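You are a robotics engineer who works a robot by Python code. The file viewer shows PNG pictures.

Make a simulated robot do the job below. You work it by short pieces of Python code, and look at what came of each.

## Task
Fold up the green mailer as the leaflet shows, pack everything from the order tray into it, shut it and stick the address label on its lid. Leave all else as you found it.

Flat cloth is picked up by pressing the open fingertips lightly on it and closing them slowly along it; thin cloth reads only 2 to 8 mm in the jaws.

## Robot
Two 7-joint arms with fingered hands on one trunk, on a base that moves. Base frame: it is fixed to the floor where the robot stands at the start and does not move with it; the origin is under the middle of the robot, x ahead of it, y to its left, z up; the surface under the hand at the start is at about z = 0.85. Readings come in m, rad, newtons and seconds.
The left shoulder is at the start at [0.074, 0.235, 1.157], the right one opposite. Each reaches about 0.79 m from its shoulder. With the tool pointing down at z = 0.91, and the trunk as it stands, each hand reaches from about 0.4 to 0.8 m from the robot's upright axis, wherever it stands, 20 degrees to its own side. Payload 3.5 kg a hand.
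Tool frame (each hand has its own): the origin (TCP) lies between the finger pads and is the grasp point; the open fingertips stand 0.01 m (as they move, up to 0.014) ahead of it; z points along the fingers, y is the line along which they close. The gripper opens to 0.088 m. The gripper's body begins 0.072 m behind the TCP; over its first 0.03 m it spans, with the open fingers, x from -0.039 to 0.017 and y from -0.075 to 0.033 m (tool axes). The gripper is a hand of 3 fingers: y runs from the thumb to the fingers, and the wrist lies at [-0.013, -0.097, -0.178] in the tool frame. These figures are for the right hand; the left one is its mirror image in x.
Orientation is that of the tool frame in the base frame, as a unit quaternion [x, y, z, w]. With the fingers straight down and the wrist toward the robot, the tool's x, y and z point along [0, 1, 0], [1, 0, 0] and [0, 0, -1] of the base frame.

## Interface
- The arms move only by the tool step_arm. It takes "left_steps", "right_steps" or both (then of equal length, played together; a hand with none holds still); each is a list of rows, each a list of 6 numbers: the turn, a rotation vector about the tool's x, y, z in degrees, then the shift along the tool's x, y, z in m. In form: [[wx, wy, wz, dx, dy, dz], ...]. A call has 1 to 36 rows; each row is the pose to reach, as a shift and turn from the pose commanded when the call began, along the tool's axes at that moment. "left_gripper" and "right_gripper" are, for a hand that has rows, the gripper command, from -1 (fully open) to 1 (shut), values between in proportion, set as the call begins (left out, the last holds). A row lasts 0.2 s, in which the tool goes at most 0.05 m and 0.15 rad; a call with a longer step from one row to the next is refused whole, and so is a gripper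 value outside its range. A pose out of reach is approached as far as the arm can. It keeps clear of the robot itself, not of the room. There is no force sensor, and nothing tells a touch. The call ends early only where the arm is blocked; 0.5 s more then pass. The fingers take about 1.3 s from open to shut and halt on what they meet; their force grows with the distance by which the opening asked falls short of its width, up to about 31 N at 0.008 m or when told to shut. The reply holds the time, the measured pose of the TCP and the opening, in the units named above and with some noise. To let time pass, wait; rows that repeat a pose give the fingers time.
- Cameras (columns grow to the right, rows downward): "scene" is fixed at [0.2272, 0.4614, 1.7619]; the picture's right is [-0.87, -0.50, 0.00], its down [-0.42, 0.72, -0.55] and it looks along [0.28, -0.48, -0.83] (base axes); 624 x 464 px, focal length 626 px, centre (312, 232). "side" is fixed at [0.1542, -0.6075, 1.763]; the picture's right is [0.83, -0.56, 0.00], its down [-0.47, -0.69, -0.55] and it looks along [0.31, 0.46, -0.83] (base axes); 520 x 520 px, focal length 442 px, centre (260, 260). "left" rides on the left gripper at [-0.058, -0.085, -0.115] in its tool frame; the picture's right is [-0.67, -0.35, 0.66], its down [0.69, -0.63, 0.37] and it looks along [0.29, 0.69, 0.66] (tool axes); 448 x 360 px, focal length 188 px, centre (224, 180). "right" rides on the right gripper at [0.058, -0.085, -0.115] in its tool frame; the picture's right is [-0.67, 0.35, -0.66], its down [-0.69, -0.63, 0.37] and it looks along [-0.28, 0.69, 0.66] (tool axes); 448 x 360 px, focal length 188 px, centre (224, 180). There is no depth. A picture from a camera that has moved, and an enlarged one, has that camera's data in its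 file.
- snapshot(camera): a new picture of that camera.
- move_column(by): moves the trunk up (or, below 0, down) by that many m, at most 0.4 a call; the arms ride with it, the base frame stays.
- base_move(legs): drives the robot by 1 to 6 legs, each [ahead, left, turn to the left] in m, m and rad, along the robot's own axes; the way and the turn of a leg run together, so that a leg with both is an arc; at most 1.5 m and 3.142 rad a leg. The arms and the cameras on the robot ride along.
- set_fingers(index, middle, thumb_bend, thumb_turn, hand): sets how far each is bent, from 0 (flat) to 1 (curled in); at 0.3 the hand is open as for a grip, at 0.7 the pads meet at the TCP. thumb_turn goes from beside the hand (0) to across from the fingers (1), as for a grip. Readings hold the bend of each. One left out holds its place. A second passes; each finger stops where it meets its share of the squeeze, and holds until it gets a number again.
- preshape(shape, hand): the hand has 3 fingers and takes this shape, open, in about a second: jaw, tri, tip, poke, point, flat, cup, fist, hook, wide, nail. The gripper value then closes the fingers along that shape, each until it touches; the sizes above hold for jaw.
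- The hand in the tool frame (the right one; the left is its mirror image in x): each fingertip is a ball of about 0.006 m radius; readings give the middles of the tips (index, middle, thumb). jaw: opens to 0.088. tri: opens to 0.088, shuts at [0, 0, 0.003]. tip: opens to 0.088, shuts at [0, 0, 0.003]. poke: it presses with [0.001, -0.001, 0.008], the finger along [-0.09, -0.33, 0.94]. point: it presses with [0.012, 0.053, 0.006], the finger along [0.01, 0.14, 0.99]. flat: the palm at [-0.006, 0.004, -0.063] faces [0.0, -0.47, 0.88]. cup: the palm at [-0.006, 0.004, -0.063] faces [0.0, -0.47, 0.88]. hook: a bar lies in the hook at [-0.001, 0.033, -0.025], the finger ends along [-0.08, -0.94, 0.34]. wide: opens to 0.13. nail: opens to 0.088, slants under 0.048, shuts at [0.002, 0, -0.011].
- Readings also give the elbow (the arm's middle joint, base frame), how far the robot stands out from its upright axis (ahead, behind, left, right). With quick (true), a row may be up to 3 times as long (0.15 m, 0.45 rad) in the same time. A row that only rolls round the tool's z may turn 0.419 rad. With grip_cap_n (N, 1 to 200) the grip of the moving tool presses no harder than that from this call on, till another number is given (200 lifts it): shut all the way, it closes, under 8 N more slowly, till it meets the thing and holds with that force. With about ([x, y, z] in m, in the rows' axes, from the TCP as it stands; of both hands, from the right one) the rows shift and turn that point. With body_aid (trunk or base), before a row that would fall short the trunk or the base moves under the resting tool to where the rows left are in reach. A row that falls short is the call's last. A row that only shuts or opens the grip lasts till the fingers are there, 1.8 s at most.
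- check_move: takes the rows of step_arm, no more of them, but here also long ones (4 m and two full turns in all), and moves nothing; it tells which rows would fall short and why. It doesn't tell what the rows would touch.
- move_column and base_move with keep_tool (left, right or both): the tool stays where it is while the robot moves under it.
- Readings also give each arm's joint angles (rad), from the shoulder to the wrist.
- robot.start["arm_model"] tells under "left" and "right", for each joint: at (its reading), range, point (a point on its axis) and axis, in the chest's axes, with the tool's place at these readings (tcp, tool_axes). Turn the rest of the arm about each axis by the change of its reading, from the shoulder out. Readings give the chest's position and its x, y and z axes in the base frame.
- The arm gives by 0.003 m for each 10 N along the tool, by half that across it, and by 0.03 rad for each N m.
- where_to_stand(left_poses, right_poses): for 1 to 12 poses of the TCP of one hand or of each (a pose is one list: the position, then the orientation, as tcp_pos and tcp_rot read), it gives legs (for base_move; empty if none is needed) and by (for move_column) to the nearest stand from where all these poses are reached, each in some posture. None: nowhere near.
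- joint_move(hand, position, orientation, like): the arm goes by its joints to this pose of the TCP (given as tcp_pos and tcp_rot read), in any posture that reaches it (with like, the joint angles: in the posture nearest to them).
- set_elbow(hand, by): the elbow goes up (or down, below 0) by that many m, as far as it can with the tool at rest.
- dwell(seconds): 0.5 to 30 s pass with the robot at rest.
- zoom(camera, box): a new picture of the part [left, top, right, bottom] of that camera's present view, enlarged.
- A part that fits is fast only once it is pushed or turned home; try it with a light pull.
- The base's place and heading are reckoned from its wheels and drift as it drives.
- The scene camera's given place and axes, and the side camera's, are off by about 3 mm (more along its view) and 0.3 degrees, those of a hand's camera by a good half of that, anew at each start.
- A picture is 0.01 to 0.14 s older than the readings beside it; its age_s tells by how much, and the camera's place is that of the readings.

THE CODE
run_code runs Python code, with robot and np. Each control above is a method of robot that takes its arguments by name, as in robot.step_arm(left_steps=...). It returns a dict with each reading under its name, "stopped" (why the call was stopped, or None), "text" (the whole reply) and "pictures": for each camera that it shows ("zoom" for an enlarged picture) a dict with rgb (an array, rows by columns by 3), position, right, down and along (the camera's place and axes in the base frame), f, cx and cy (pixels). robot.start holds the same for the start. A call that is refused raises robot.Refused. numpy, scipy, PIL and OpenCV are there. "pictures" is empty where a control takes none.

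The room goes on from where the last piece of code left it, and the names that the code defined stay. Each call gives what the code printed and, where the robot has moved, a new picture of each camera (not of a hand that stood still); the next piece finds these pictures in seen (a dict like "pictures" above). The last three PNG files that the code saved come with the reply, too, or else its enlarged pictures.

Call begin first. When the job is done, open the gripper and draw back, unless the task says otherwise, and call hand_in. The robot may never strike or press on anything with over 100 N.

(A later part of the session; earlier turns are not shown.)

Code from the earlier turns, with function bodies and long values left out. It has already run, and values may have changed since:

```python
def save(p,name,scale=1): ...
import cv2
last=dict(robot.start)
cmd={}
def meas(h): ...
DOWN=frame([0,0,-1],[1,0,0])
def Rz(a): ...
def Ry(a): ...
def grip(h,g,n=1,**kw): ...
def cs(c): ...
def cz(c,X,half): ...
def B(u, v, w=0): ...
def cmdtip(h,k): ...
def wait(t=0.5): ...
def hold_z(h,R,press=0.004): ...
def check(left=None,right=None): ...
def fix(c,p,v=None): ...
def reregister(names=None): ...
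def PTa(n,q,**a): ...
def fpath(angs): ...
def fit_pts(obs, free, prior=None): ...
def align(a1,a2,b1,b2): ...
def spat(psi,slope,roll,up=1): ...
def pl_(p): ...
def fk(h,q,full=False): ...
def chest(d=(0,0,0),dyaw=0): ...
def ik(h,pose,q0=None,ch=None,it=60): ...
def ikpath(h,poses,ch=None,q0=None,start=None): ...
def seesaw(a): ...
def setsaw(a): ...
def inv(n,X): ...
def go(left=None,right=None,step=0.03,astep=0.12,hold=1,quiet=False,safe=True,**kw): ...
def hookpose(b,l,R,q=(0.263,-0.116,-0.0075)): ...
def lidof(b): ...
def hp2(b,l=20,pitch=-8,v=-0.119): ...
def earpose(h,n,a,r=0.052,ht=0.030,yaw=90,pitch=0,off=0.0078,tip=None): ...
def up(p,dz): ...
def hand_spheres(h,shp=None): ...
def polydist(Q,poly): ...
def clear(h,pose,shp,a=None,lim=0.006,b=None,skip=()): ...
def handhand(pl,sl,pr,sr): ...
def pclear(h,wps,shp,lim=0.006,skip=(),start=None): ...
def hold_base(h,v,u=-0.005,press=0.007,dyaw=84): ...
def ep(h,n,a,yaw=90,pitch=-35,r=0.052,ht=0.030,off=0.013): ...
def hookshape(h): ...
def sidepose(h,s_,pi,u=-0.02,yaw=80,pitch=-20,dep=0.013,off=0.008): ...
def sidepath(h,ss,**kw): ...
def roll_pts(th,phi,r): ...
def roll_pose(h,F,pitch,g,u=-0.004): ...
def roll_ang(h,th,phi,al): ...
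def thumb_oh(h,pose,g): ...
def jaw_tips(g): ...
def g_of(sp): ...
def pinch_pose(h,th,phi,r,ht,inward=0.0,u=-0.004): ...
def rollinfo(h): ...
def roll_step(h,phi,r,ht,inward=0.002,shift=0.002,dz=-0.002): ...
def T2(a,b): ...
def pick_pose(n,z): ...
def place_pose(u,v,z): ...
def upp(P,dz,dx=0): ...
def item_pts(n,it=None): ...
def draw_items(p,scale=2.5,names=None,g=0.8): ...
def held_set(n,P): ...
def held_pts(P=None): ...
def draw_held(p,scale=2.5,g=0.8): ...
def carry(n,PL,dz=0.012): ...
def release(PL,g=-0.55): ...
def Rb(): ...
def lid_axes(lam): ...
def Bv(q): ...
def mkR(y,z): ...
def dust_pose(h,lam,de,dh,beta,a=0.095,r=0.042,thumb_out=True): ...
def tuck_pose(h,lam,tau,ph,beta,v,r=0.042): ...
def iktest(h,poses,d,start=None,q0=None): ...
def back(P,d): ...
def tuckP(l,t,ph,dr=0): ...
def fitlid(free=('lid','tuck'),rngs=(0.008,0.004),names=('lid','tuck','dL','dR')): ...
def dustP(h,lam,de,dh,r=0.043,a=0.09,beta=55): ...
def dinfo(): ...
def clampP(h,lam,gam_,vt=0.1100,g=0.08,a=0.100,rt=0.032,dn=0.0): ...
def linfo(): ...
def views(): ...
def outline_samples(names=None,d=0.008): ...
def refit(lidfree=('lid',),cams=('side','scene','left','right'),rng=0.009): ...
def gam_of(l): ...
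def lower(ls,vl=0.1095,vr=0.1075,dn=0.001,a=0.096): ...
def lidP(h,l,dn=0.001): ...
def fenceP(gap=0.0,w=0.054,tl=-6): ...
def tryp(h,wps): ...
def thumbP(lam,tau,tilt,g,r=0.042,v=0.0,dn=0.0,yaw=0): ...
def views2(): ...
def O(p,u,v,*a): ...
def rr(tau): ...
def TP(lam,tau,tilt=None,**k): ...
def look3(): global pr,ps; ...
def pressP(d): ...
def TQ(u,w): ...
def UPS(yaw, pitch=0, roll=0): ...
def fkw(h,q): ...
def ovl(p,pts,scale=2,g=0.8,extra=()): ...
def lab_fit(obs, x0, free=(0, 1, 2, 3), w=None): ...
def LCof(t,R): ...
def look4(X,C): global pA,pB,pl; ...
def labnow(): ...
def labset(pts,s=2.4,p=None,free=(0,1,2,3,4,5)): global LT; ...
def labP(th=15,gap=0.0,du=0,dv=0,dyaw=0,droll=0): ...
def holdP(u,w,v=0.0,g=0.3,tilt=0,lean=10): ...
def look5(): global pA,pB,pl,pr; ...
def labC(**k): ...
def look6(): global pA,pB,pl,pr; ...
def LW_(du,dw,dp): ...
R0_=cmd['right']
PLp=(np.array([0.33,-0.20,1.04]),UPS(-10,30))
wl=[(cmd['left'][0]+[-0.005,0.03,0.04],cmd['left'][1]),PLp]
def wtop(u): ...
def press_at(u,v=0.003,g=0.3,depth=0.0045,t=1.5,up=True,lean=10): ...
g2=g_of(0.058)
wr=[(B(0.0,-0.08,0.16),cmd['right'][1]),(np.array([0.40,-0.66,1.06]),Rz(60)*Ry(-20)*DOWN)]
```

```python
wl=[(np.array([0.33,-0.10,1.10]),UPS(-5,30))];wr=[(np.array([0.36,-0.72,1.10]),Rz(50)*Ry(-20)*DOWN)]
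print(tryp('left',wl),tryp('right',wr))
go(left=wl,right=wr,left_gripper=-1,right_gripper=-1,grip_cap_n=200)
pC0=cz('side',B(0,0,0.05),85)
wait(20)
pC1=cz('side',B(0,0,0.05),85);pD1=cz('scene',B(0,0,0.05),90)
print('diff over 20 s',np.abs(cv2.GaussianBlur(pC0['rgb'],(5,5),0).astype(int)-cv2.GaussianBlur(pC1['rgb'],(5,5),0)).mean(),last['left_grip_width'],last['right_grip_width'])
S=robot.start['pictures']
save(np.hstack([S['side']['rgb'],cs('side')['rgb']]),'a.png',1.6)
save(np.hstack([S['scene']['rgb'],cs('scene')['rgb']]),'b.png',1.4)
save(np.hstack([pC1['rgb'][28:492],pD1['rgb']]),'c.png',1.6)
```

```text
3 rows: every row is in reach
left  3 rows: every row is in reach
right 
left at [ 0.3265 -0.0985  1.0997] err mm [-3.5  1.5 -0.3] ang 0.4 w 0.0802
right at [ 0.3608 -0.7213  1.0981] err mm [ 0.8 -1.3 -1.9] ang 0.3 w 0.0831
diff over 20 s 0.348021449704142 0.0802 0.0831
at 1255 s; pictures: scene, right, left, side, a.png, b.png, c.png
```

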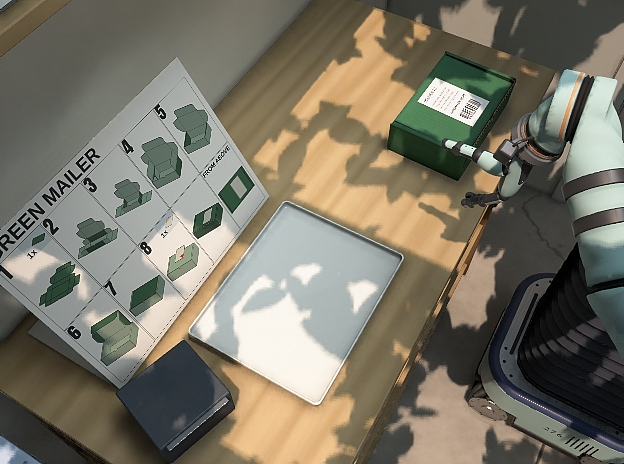

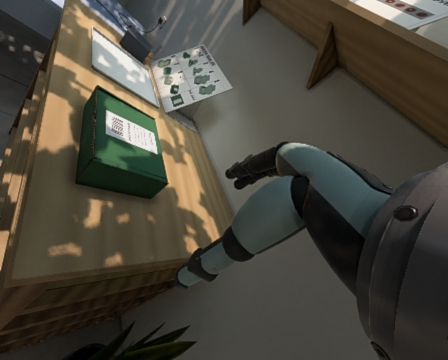

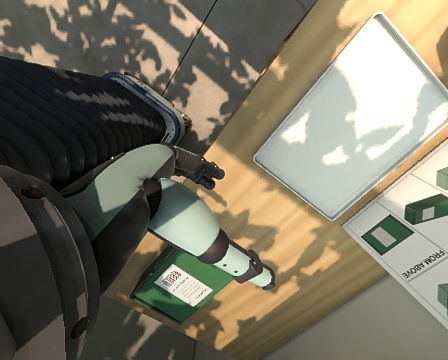

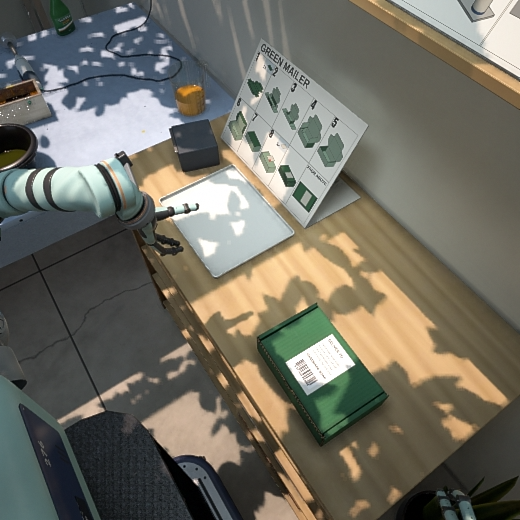

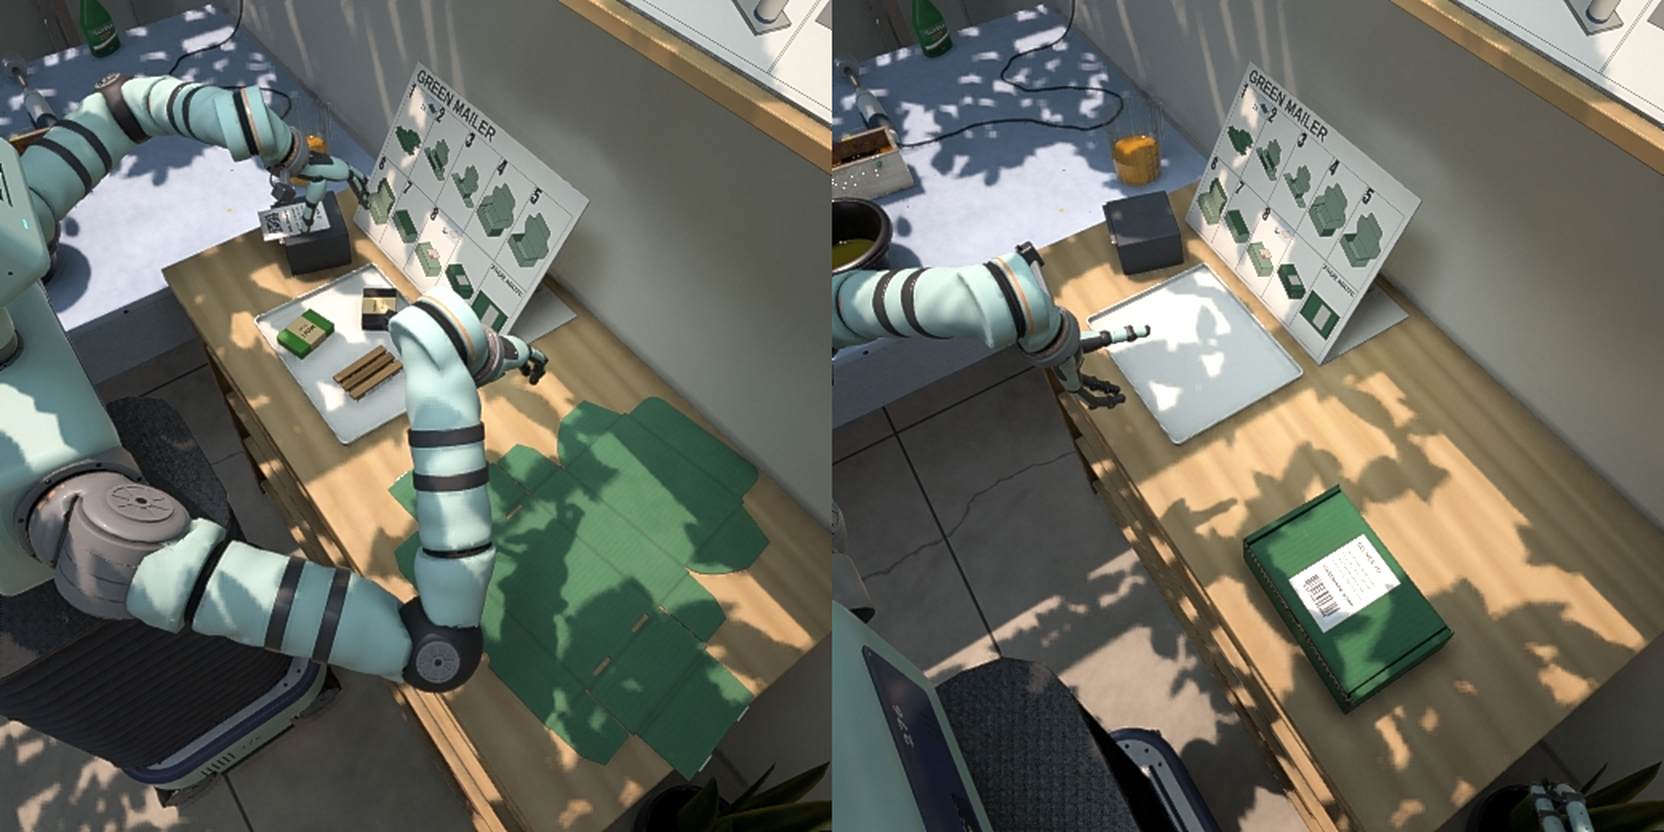

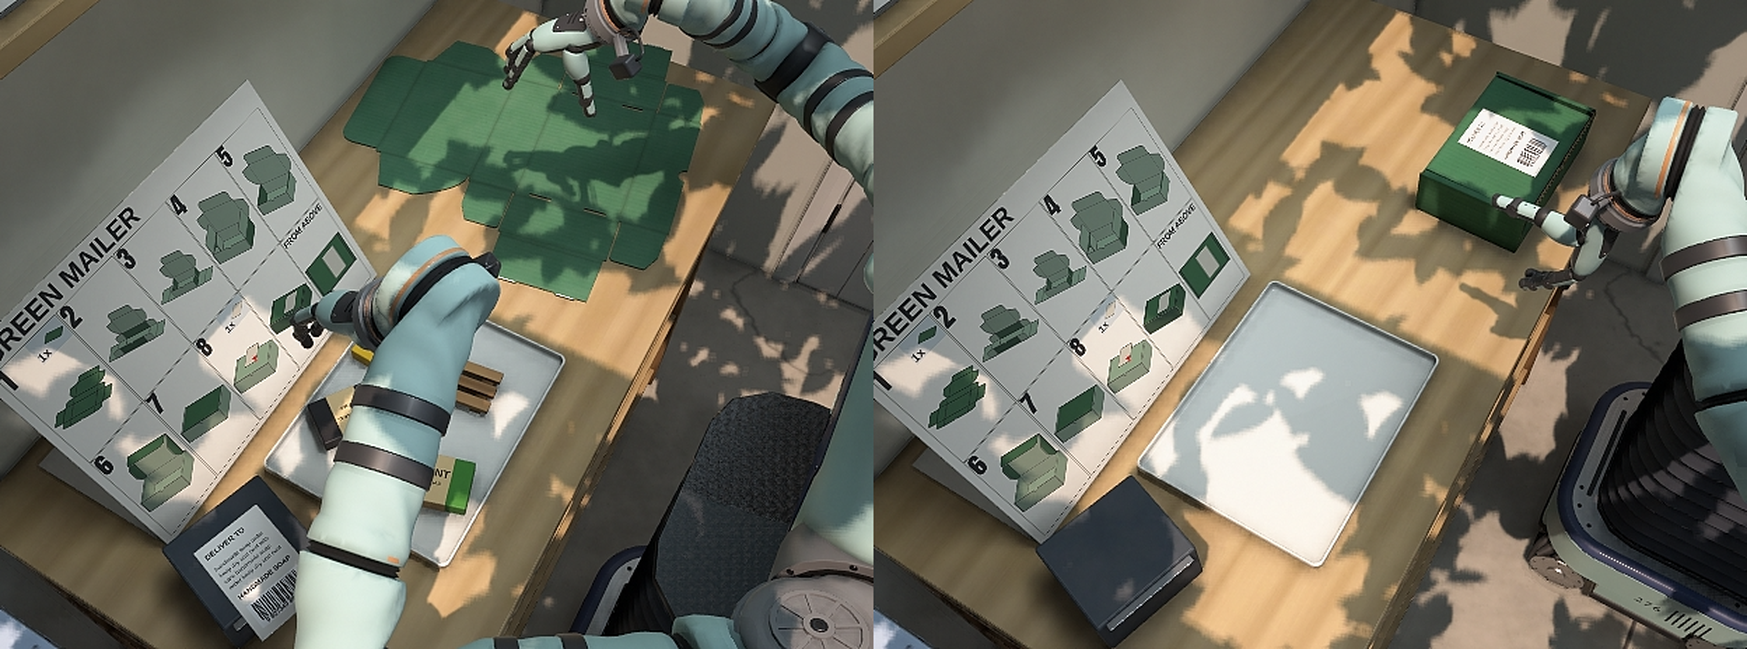

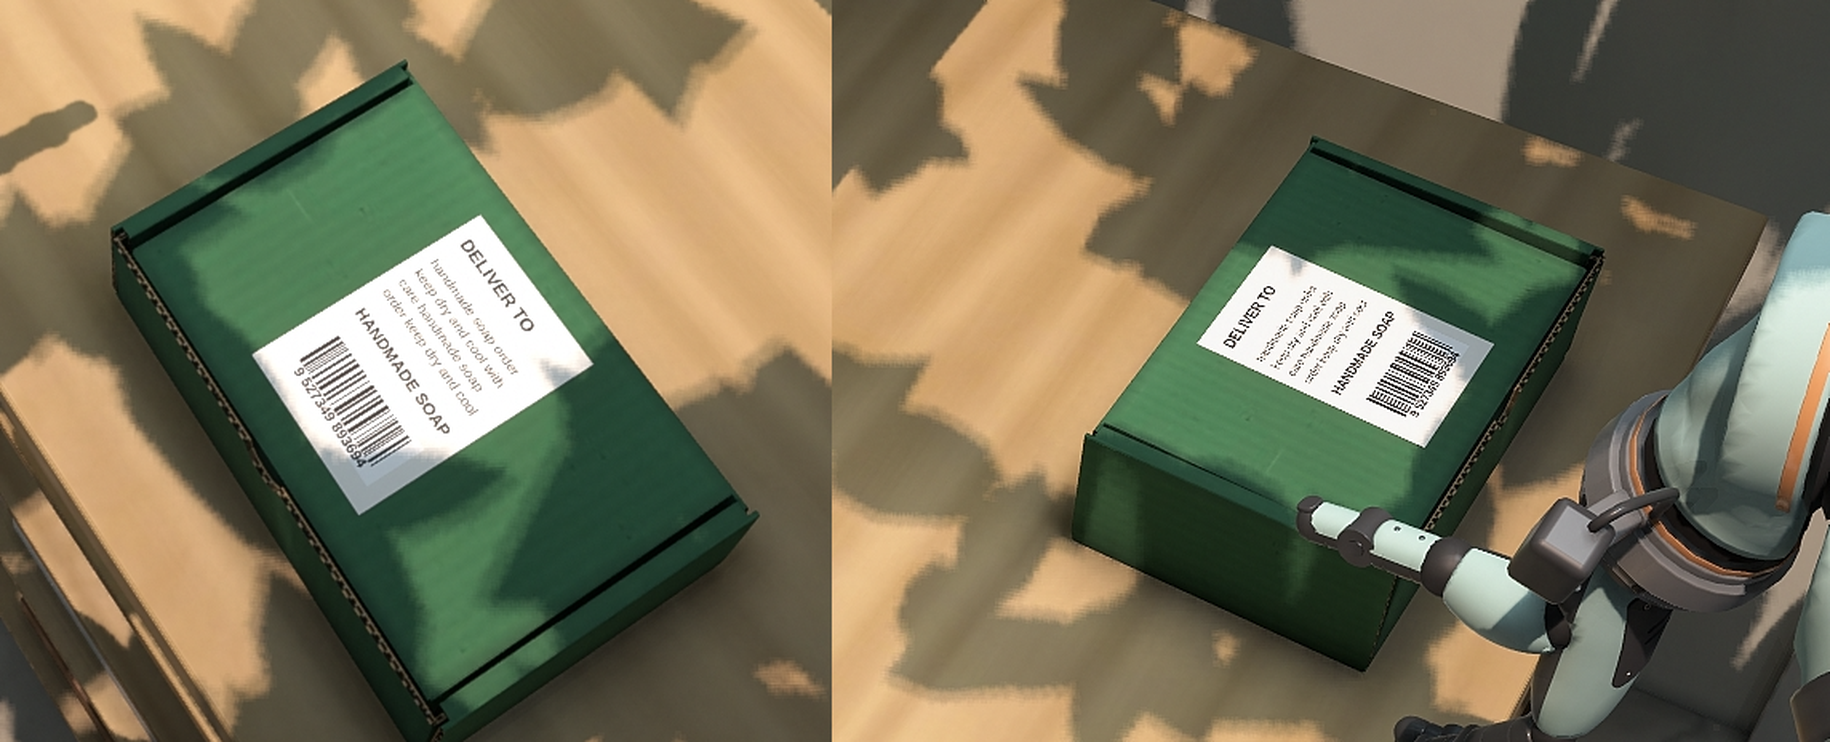

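Request:
hand_in()

```text
Handed in.
```

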